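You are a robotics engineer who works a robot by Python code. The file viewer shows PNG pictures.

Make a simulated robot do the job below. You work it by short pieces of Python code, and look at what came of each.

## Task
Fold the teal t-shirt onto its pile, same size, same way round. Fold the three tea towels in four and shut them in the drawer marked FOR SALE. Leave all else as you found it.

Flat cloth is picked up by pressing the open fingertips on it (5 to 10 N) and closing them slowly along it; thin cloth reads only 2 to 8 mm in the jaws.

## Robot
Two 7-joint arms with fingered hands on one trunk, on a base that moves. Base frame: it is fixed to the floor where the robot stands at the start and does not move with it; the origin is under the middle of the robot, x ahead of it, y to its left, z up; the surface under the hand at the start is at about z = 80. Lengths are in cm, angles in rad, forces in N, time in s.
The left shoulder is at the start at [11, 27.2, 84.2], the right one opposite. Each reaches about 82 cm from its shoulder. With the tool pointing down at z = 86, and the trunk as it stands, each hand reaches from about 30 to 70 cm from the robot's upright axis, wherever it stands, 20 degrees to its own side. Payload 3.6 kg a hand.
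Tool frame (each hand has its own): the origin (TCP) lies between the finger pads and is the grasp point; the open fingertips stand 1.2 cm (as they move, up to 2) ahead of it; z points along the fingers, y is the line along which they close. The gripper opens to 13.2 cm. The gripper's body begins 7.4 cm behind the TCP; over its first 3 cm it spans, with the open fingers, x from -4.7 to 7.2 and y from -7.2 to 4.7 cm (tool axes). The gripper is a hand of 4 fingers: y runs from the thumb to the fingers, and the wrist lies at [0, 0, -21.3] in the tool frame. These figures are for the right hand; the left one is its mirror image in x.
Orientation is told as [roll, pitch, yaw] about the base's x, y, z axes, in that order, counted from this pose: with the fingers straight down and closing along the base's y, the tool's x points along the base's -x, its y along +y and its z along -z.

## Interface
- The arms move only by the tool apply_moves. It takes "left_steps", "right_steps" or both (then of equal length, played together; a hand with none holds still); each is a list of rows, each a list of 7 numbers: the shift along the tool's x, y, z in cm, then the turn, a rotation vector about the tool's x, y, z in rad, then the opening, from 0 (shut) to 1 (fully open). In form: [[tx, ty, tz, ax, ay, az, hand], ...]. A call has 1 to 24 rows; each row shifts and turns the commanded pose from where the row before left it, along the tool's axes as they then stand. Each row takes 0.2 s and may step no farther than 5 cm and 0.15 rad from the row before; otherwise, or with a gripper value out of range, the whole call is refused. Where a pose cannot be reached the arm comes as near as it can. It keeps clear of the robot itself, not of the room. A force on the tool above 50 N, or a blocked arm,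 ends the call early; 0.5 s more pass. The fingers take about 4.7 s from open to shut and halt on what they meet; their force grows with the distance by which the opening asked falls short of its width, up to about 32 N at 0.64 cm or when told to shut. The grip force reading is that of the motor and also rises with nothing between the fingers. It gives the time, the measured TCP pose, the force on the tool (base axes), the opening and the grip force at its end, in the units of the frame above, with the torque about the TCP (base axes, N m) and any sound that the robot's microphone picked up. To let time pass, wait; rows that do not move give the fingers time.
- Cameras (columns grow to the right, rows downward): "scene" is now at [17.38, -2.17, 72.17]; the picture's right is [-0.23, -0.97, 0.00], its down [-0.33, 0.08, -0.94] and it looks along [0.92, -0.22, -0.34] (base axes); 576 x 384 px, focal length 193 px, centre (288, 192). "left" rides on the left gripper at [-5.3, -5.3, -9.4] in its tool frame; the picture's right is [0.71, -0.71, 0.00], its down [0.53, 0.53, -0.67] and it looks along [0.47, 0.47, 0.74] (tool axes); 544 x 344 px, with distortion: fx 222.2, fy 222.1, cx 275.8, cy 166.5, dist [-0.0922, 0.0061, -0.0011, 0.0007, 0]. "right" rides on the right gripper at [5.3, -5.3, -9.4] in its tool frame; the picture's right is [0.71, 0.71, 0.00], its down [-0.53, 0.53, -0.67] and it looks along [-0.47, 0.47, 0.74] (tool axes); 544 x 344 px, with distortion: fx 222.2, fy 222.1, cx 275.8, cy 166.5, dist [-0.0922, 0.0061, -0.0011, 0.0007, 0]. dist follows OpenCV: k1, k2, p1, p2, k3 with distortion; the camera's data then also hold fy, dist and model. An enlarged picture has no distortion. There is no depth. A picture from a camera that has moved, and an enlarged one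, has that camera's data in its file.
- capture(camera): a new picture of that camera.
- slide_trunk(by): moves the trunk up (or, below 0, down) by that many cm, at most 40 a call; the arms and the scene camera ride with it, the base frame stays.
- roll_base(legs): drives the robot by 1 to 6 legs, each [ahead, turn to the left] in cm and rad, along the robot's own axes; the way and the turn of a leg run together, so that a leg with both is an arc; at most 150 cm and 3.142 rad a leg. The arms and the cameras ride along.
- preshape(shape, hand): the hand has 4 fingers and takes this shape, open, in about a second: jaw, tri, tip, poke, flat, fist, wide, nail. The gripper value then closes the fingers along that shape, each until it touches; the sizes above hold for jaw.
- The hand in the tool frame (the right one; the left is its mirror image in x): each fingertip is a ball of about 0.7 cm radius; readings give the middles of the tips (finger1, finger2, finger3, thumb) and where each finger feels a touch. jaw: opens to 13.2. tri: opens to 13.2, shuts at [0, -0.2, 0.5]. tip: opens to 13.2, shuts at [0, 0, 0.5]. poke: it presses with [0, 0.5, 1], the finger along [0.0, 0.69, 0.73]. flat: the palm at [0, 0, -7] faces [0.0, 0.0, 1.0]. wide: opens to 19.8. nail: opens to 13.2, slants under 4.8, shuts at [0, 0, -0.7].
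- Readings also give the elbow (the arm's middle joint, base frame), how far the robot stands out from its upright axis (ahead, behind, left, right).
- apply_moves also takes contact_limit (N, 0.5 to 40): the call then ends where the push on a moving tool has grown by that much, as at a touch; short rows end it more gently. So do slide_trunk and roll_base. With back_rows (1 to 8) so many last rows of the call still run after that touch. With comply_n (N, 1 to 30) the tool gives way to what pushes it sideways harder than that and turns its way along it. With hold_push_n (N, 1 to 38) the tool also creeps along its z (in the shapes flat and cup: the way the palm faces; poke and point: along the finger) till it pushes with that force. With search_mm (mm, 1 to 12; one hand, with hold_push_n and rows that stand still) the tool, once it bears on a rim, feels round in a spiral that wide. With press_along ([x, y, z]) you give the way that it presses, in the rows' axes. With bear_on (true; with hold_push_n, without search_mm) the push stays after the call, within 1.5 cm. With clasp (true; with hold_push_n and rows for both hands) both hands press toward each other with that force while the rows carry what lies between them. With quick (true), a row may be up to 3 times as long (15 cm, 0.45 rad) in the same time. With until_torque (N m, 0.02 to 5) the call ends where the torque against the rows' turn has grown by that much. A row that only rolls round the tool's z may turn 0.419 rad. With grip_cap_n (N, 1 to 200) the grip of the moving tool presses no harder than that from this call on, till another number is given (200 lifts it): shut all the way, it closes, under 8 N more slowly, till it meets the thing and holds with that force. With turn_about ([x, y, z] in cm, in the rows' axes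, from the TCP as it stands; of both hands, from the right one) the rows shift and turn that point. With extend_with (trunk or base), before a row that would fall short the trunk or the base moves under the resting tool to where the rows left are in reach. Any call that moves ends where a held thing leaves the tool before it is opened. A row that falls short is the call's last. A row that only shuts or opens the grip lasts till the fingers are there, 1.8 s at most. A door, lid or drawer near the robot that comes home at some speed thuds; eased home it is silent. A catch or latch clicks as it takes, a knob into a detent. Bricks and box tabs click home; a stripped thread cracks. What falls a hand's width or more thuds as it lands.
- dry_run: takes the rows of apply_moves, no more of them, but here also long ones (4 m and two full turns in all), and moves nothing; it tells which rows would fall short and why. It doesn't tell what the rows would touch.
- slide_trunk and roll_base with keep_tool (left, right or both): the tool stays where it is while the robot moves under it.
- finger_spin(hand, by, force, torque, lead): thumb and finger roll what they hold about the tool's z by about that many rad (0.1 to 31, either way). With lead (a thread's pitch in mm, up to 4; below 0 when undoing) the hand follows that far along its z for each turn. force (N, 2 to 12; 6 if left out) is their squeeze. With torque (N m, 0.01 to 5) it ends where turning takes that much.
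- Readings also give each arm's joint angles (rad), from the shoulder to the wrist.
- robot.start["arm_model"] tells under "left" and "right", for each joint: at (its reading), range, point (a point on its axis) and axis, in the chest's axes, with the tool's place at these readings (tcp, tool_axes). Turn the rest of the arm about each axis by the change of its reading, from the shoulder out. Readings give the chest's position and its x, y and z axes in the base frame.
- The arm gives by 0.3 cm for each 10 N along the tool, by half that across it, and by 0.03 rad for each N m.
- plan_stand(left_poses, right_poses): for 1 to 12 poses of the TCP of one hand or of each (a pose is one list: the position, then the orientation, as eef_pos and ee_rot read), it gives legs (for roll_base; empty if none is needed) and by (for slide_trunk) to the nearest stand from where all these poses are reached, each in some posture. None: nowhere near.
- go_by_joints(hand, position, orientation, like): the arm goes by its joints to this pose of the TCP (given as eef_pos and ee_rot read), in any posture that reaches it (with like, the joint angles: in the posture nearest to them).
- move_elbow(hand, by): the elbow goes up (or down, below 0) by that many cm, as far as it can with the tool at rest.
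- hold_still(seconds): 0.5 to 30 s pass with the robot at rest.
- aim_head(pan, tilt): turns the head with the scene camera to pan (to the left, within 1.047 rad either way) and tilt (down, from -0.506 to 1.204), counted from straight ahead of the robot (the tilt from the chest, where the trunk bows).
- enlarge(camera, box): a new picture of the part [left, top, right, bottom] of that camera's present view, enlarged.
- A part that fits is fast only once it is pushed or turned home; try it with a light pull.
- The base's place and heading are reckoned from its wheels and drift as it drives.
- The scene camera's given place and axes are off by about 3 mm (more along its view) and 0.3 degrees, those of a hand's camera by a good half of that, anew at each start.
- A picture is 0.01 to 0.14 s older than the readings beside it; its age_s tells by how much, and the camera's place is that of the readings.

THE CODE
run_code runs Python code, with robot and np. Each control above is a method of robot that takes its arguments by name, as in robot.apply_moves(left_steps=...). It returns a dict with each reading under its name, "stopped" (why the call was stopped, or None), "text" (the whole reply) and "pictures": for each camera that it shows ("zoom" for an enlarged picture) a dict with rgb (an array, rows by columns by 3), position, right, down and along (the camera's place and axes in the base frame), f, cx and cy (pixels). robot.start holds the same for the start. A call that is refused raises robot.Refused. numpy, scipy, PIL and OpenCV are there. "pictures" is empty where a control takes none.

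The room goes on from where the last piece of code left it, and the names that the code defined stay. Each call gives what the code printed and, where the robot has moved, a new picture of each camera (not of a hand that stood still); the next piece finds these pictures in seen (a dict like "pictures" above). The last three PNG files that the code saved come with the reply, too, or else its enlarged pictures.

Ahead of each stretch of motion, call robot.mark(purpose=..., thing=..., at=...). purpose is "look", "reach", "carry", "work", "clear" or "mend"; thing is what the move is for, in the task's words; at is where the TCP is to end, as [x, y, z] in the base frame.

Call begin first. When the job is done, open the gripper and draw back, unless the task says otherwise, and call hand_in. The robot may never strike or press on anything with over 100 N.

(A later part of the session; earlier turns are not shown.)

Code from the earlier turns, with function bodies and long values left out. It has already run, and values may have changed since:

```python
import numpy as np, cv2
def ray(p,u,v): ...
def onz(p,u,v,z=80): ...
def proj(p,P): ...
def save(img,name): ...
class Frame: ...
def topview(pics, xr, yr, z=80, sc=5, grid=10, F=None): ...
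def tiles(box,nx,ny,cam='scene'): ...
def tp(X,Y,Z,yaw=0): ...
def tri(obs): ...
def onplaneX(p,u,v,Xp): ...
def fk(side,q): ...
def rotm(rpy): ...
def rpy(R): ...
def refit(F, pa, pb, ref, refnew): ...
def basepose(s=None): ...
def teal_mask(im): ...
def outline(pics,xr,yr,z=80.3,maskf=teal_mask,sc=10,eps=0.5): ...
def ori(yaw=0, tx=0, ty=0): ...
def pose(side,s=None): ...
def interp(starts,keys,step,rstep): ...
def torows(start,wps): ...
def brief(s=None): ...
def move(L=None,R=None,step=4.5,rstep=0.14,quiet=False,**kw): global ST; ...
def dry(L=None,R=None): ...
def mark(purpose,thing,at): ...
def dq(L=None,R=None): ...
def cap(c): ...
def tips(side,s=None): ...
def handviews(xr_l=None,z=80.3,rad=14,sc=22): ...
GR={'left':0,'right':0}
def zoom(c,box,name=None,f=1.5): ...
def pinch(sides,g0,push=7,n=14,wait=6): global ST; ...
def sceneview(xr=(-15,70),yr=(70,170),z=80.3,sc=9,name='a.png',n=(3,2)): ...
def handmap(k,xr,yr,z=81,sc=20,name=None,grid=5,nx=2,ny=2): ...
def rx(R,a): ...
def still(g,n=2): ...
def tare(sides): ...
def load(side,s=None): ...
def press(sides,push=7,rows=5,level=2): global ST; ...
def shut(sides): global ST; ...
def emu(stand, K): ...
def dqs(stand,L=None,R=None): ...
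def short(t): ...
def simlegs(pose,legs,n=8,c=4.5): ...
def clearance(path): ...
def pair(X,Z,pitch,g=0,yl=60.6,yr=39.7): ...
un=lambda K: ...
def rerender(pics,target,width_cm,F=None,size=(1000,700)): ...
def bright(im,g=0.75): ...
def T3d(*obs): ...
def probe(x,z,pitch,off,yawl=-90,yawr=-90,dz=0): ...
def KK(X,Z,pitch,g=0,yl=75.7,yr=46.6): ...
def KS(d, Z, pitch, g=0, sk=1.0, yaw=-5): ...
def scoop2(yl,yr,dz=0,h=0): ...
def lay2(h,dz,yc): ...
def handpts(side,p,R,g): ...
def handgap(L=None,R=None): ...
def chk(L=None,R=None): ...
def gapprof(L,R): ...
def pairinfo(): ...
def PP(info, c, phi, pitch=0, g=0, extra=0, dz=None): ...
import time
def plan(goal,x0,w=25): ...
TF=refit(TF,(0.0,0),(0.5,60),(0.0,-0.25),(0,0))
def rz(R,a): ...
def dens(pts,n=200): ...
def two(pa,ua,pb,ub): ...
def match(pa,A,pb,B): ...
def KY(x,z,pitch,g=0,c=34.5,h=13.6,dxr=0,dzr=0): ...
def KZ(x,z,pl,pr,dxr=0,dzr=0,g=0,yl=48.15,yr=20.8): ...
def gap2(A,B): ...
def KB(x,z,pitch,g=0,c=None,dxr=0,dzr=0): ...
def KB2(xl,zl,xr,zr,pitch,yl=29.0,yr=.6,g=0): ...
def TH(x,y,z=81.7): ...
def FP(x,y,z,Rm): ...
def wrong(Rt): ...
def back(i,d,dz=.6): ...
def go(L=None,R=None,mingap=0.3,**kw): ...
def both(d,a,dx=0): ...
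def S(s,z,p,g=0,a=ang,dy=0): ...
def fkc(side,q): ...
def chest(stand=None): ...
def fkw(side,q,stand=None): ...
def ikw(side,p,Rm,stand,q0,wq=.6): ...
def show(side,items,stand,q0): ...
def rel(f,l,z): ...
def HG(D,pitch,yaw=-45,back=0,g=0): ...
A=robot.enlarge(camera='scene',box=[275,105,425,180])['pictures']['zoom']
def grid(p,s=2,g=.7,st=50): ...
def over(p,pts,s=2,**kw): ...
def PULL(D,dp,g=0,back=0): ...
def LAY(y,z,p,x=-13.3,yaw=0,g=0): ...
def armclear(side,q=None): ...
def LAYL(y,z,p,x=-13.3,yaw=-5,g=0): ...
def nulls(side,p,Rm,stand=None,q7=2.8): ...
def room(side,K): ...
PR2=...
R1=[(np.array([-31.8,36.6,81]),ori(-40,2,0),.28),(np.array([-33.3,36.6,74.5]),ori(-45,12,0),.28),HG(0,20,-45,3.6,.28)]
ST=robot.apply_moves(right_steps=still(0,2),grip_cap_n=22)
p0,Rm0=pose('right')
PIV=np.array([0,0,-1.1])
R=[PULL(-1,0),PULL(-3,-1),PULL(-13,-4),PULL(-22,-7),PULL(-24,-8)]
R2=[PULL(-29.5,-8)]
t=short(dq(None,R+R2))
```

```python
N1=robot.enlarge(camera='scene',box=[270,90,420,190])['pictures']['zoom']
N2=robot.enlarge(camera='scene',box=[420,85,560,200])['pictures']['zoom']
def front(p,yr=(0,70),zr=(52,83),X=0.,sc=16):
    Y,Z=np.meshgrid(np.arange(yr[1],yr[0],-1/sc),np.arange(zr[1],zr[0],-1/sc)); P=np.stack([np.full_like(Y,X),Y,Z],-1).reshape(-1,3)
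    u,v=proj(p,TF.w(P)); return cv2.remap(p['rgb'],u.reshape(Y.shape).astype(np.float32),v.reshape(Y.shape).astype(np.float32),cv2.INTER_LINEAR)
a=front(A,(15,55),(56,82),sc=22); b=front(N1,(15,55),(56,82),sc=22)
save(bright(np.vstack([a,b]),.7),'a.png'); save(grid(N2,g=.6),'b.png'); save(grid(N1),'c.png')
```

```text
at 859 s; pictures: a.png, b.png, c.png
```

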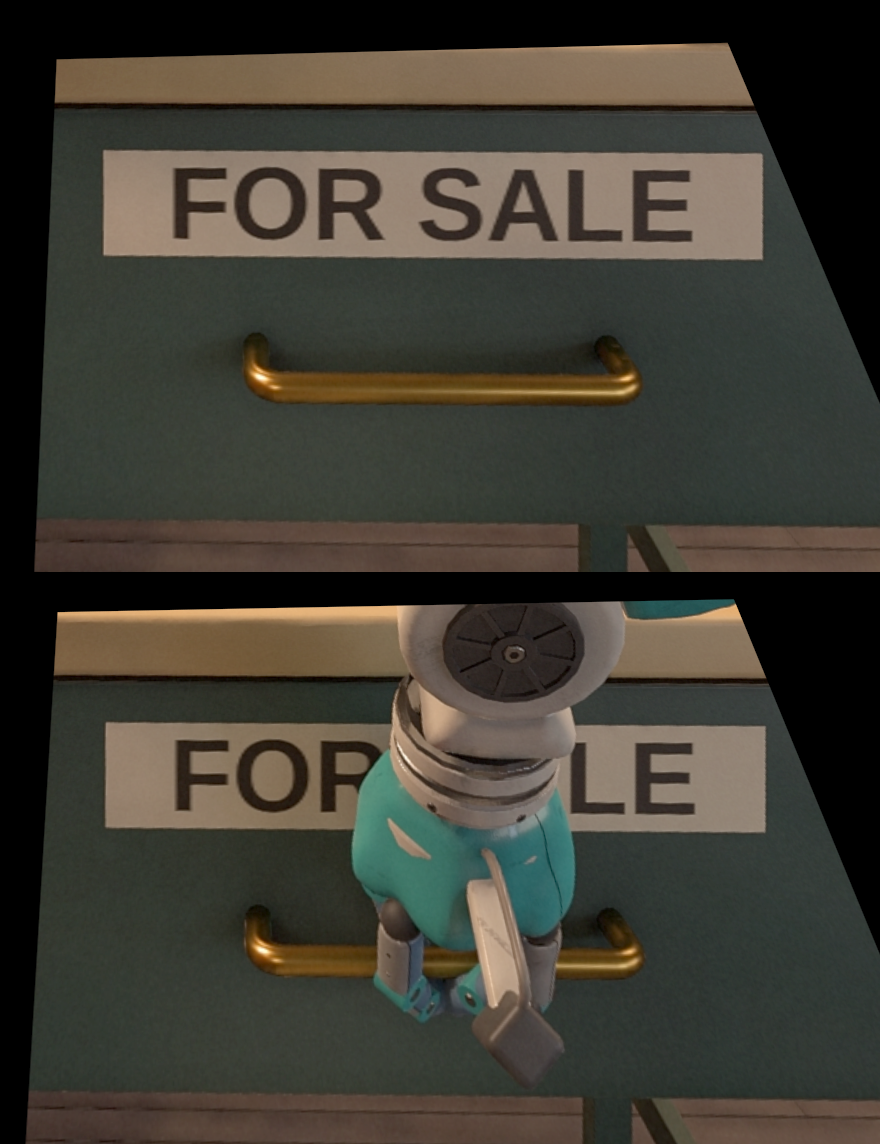

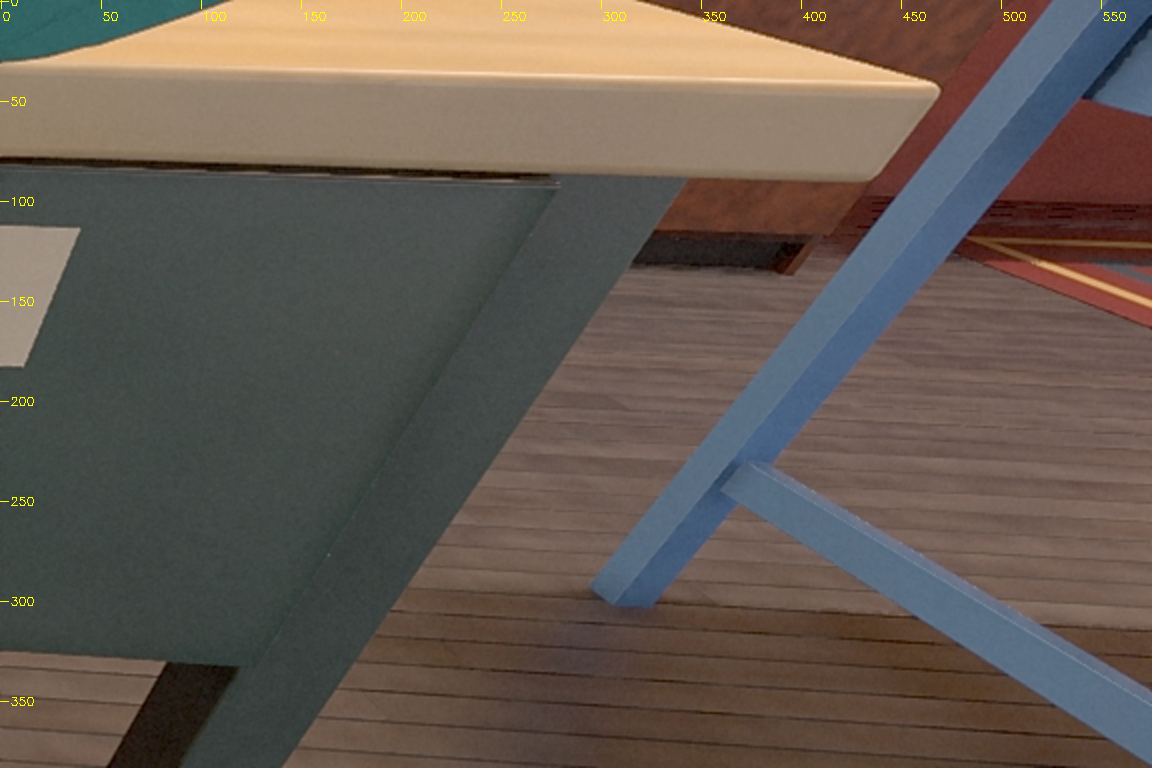

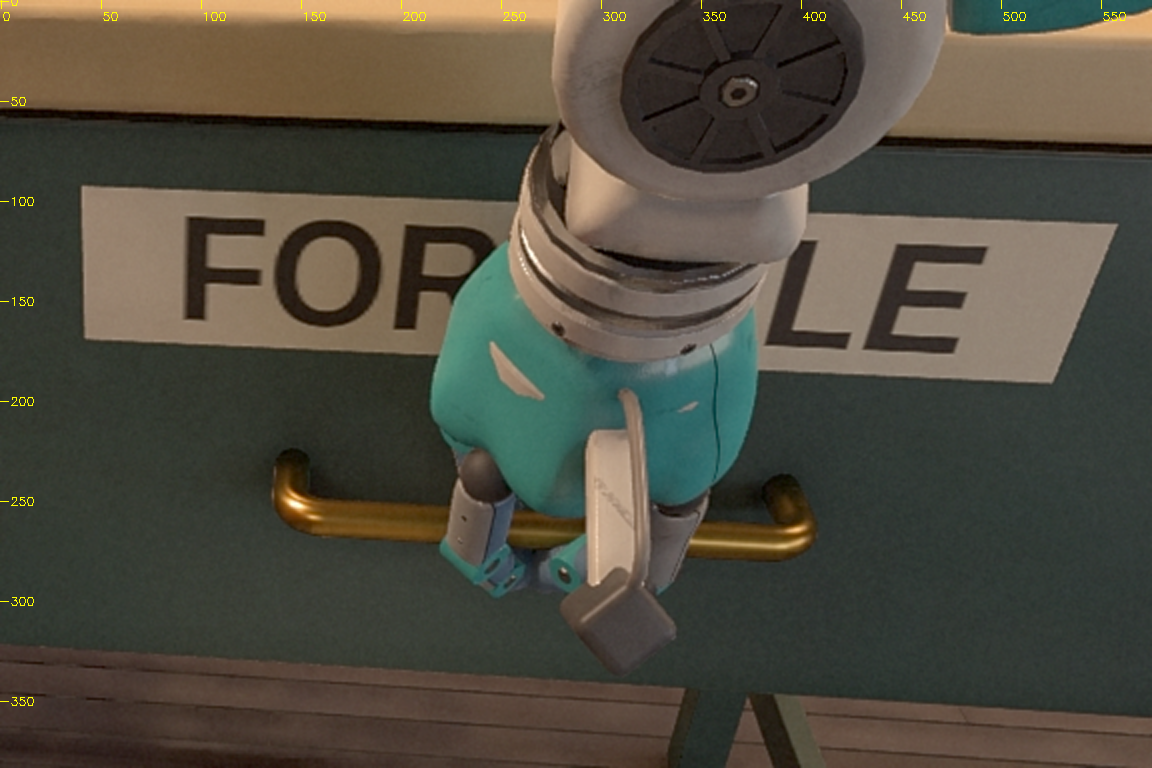

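```python
p1,Rm1=pose('right'); pl,Rl=pose('left')
R1=[(p1-Rm1[:,2]*3.6,Rm1,.28)]
R2=[(p1+[-6,-2,8],Rm1,.6),(np.array([-18,22,80.]),ori(-40,20,0),1.)]
L2=[(pl,Rl,1.),(pl,Rl,1.)]
if short(dq(None,R1+R2))=='OK':
    mark('clear','drawer marked FOR SALE',R2[-1][0])
    ST=robot.apply_moves(right_steps=still(.28,1),grip_cap_n=200); GR['right']=.28
    move(None,R1,step=.9,contact_limit=6,quiet=True)
    if not ST['stopped']:
        move(L2,R2,step=1.6)
    else: brief()
    N1=robot.enlarge(camera='scene',box=[270,90,420,190])['pictures']['zoom']
    a=front(A,(15,55),(56,82),sc=22); b=front(N1,(15,55),(56,82),sc=22)
    save(bright(np.vstack([a,b]),.7),'a.png')
    N3=robot.enlarge(camera='scene',box=[230,20,370,90])['pictures']['zoom']; save(grid(N3),'b.png')
```

```text
L [-21.07  65.91  89.97] z [-0.  0. -1.] y [0.26 0.97 0.  ] F [ 0.16 -0.12  0.2 ] w 13.11 gf 0.1 q [ 2.4   1.14 -2.19  2.05  2.14 -1.08  2.3 ]
R [-18.03  21.96  79.95] z [ 0.35  0.01 -0.94] y [0.6  0.77 0.23] F [ 1.28  0.05 -0.6 ] w 13.11 gf 0.0 q [ 1.76  1.15 -1.72  2.25  1.23 -1.14  0.69]
base [-62.33  43.27  -0.  ] chest z 101.3 t 866.1 stopped None
   > left joints allow a turn about the tool's z of: [5.411, -0.873]
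   > right joints allow a turn about the tool's z of: [2.443, -4.014]
at 866 s; pictures: scene, right, left, a.png, b.png
```

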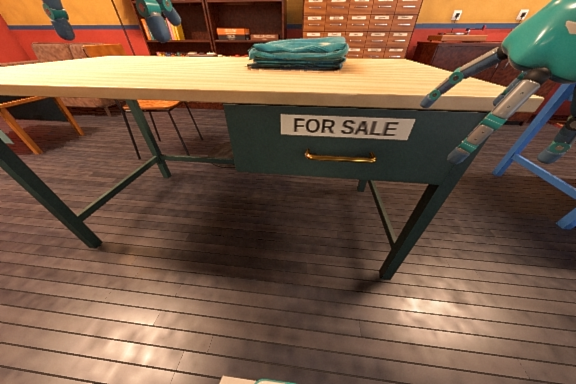

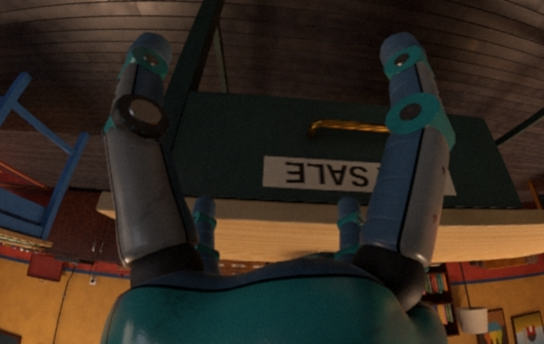

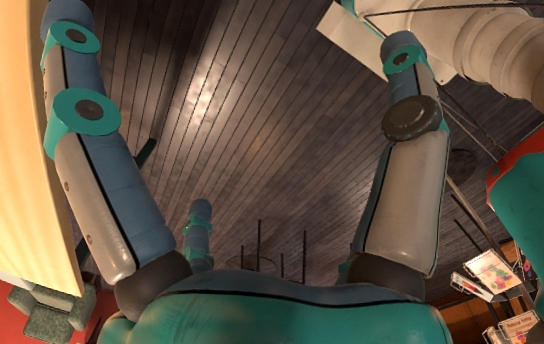

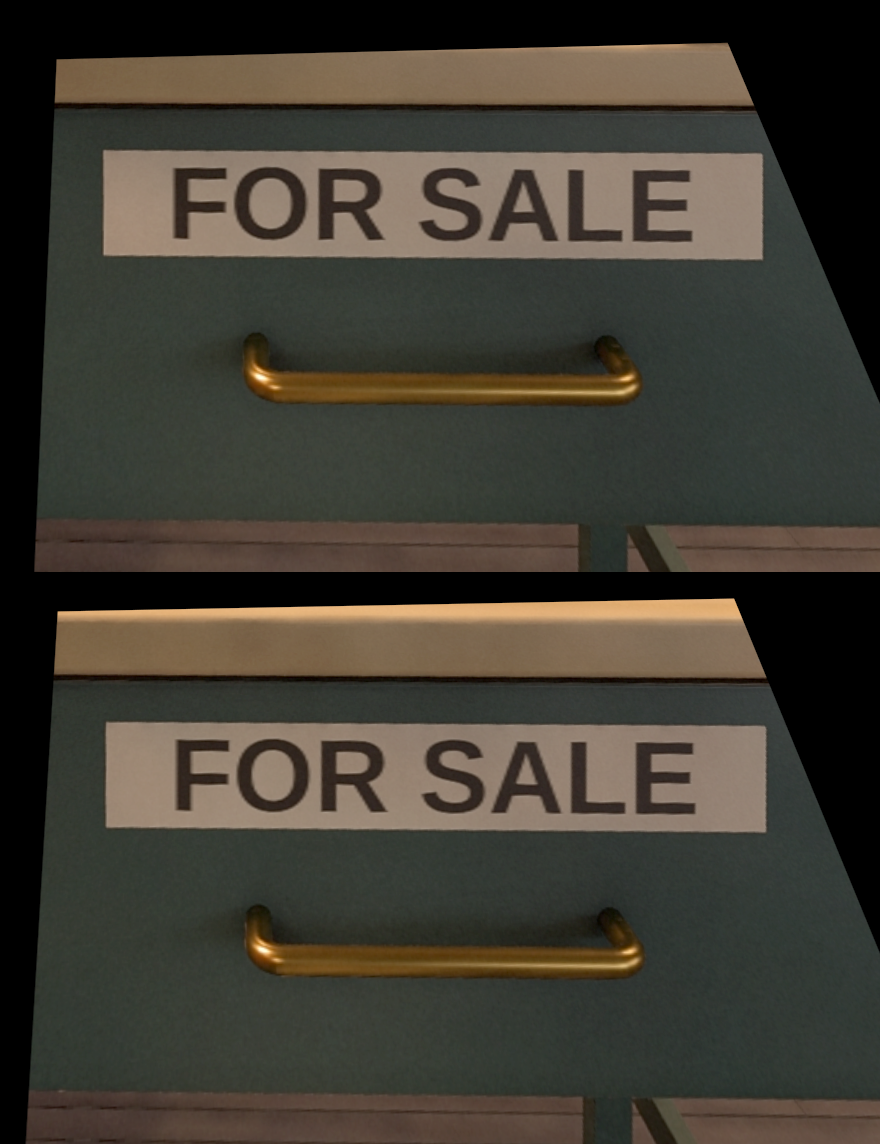

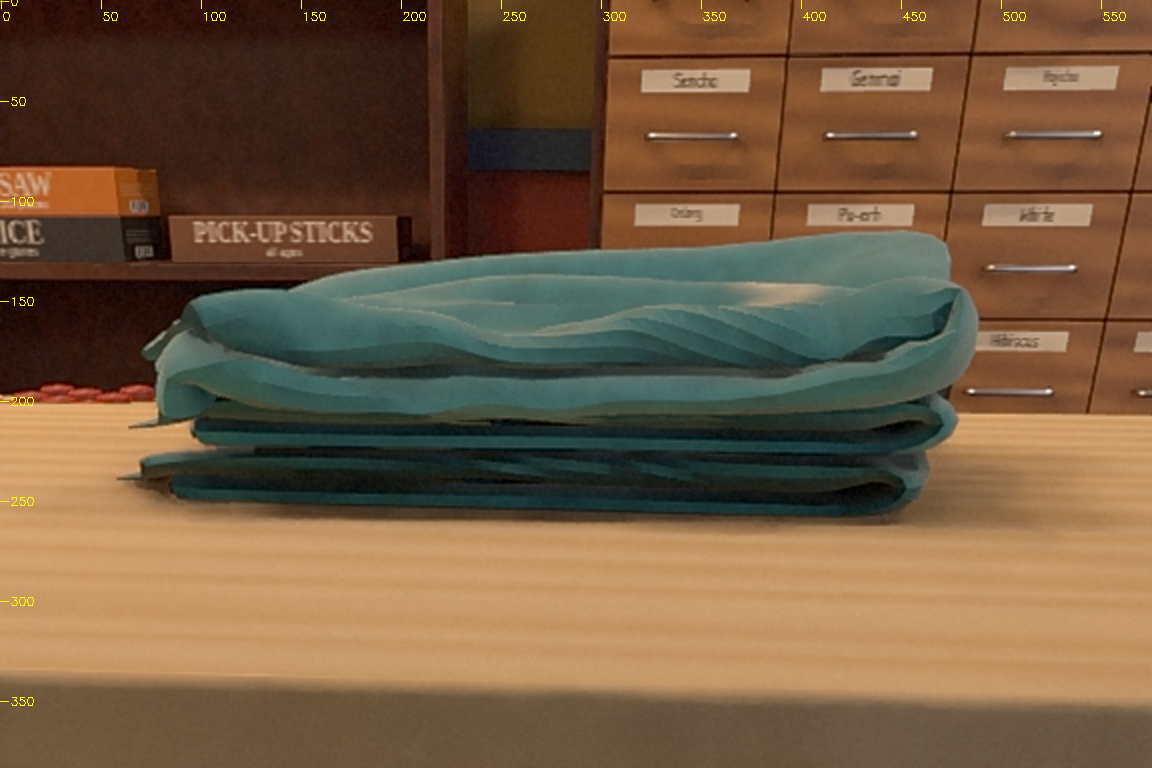

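```python
for nm,u,v,X in (('pile bottom right',445,257,30),('pile top right',460,198,30),('pile left',97,205,30),('pile right',478,210,31),('shirt left',80,185,29),('shirt right',488,165,31),('shirt near top right',470,141,31),('shirt near top left',120,146,31),('shirt near top mid',260,166,31),('ridge',280,137,39),('far right top',440,117,55),('far mid top',280,127,55),('far left top',170,138,55)):
    print(nm,np.round(onplaneX(N3,u,v,X),1))
print(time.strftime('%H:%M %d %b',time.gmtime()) if 'time' in globals() else '')
```

```text
pile bottom right [30.  34.8 80.3]
pile top right [30.  34.3 84.2]
pile left [30.  62.8 83.5]
pile right [31.  32.6 83.4]
shirt left [29.  63.7 84.9]
shirt right [31.  32.4 86.2]
shirt near top right [31.  34.  87.6]
shirt near top left [31.  60.8 87.3]
shirt near top mid [31.  49.8 86.1]
ridge [39.  48.8 87.7]
far right top [55.  34.1 88.9]
far mid top [55.  49.7 88.2]
far left top [55.  60.8 87.3]
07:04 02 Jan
at 866 s; pictures: none, as the robot has not moved
```

Request:
hand_in()

```text
Handed in.
```

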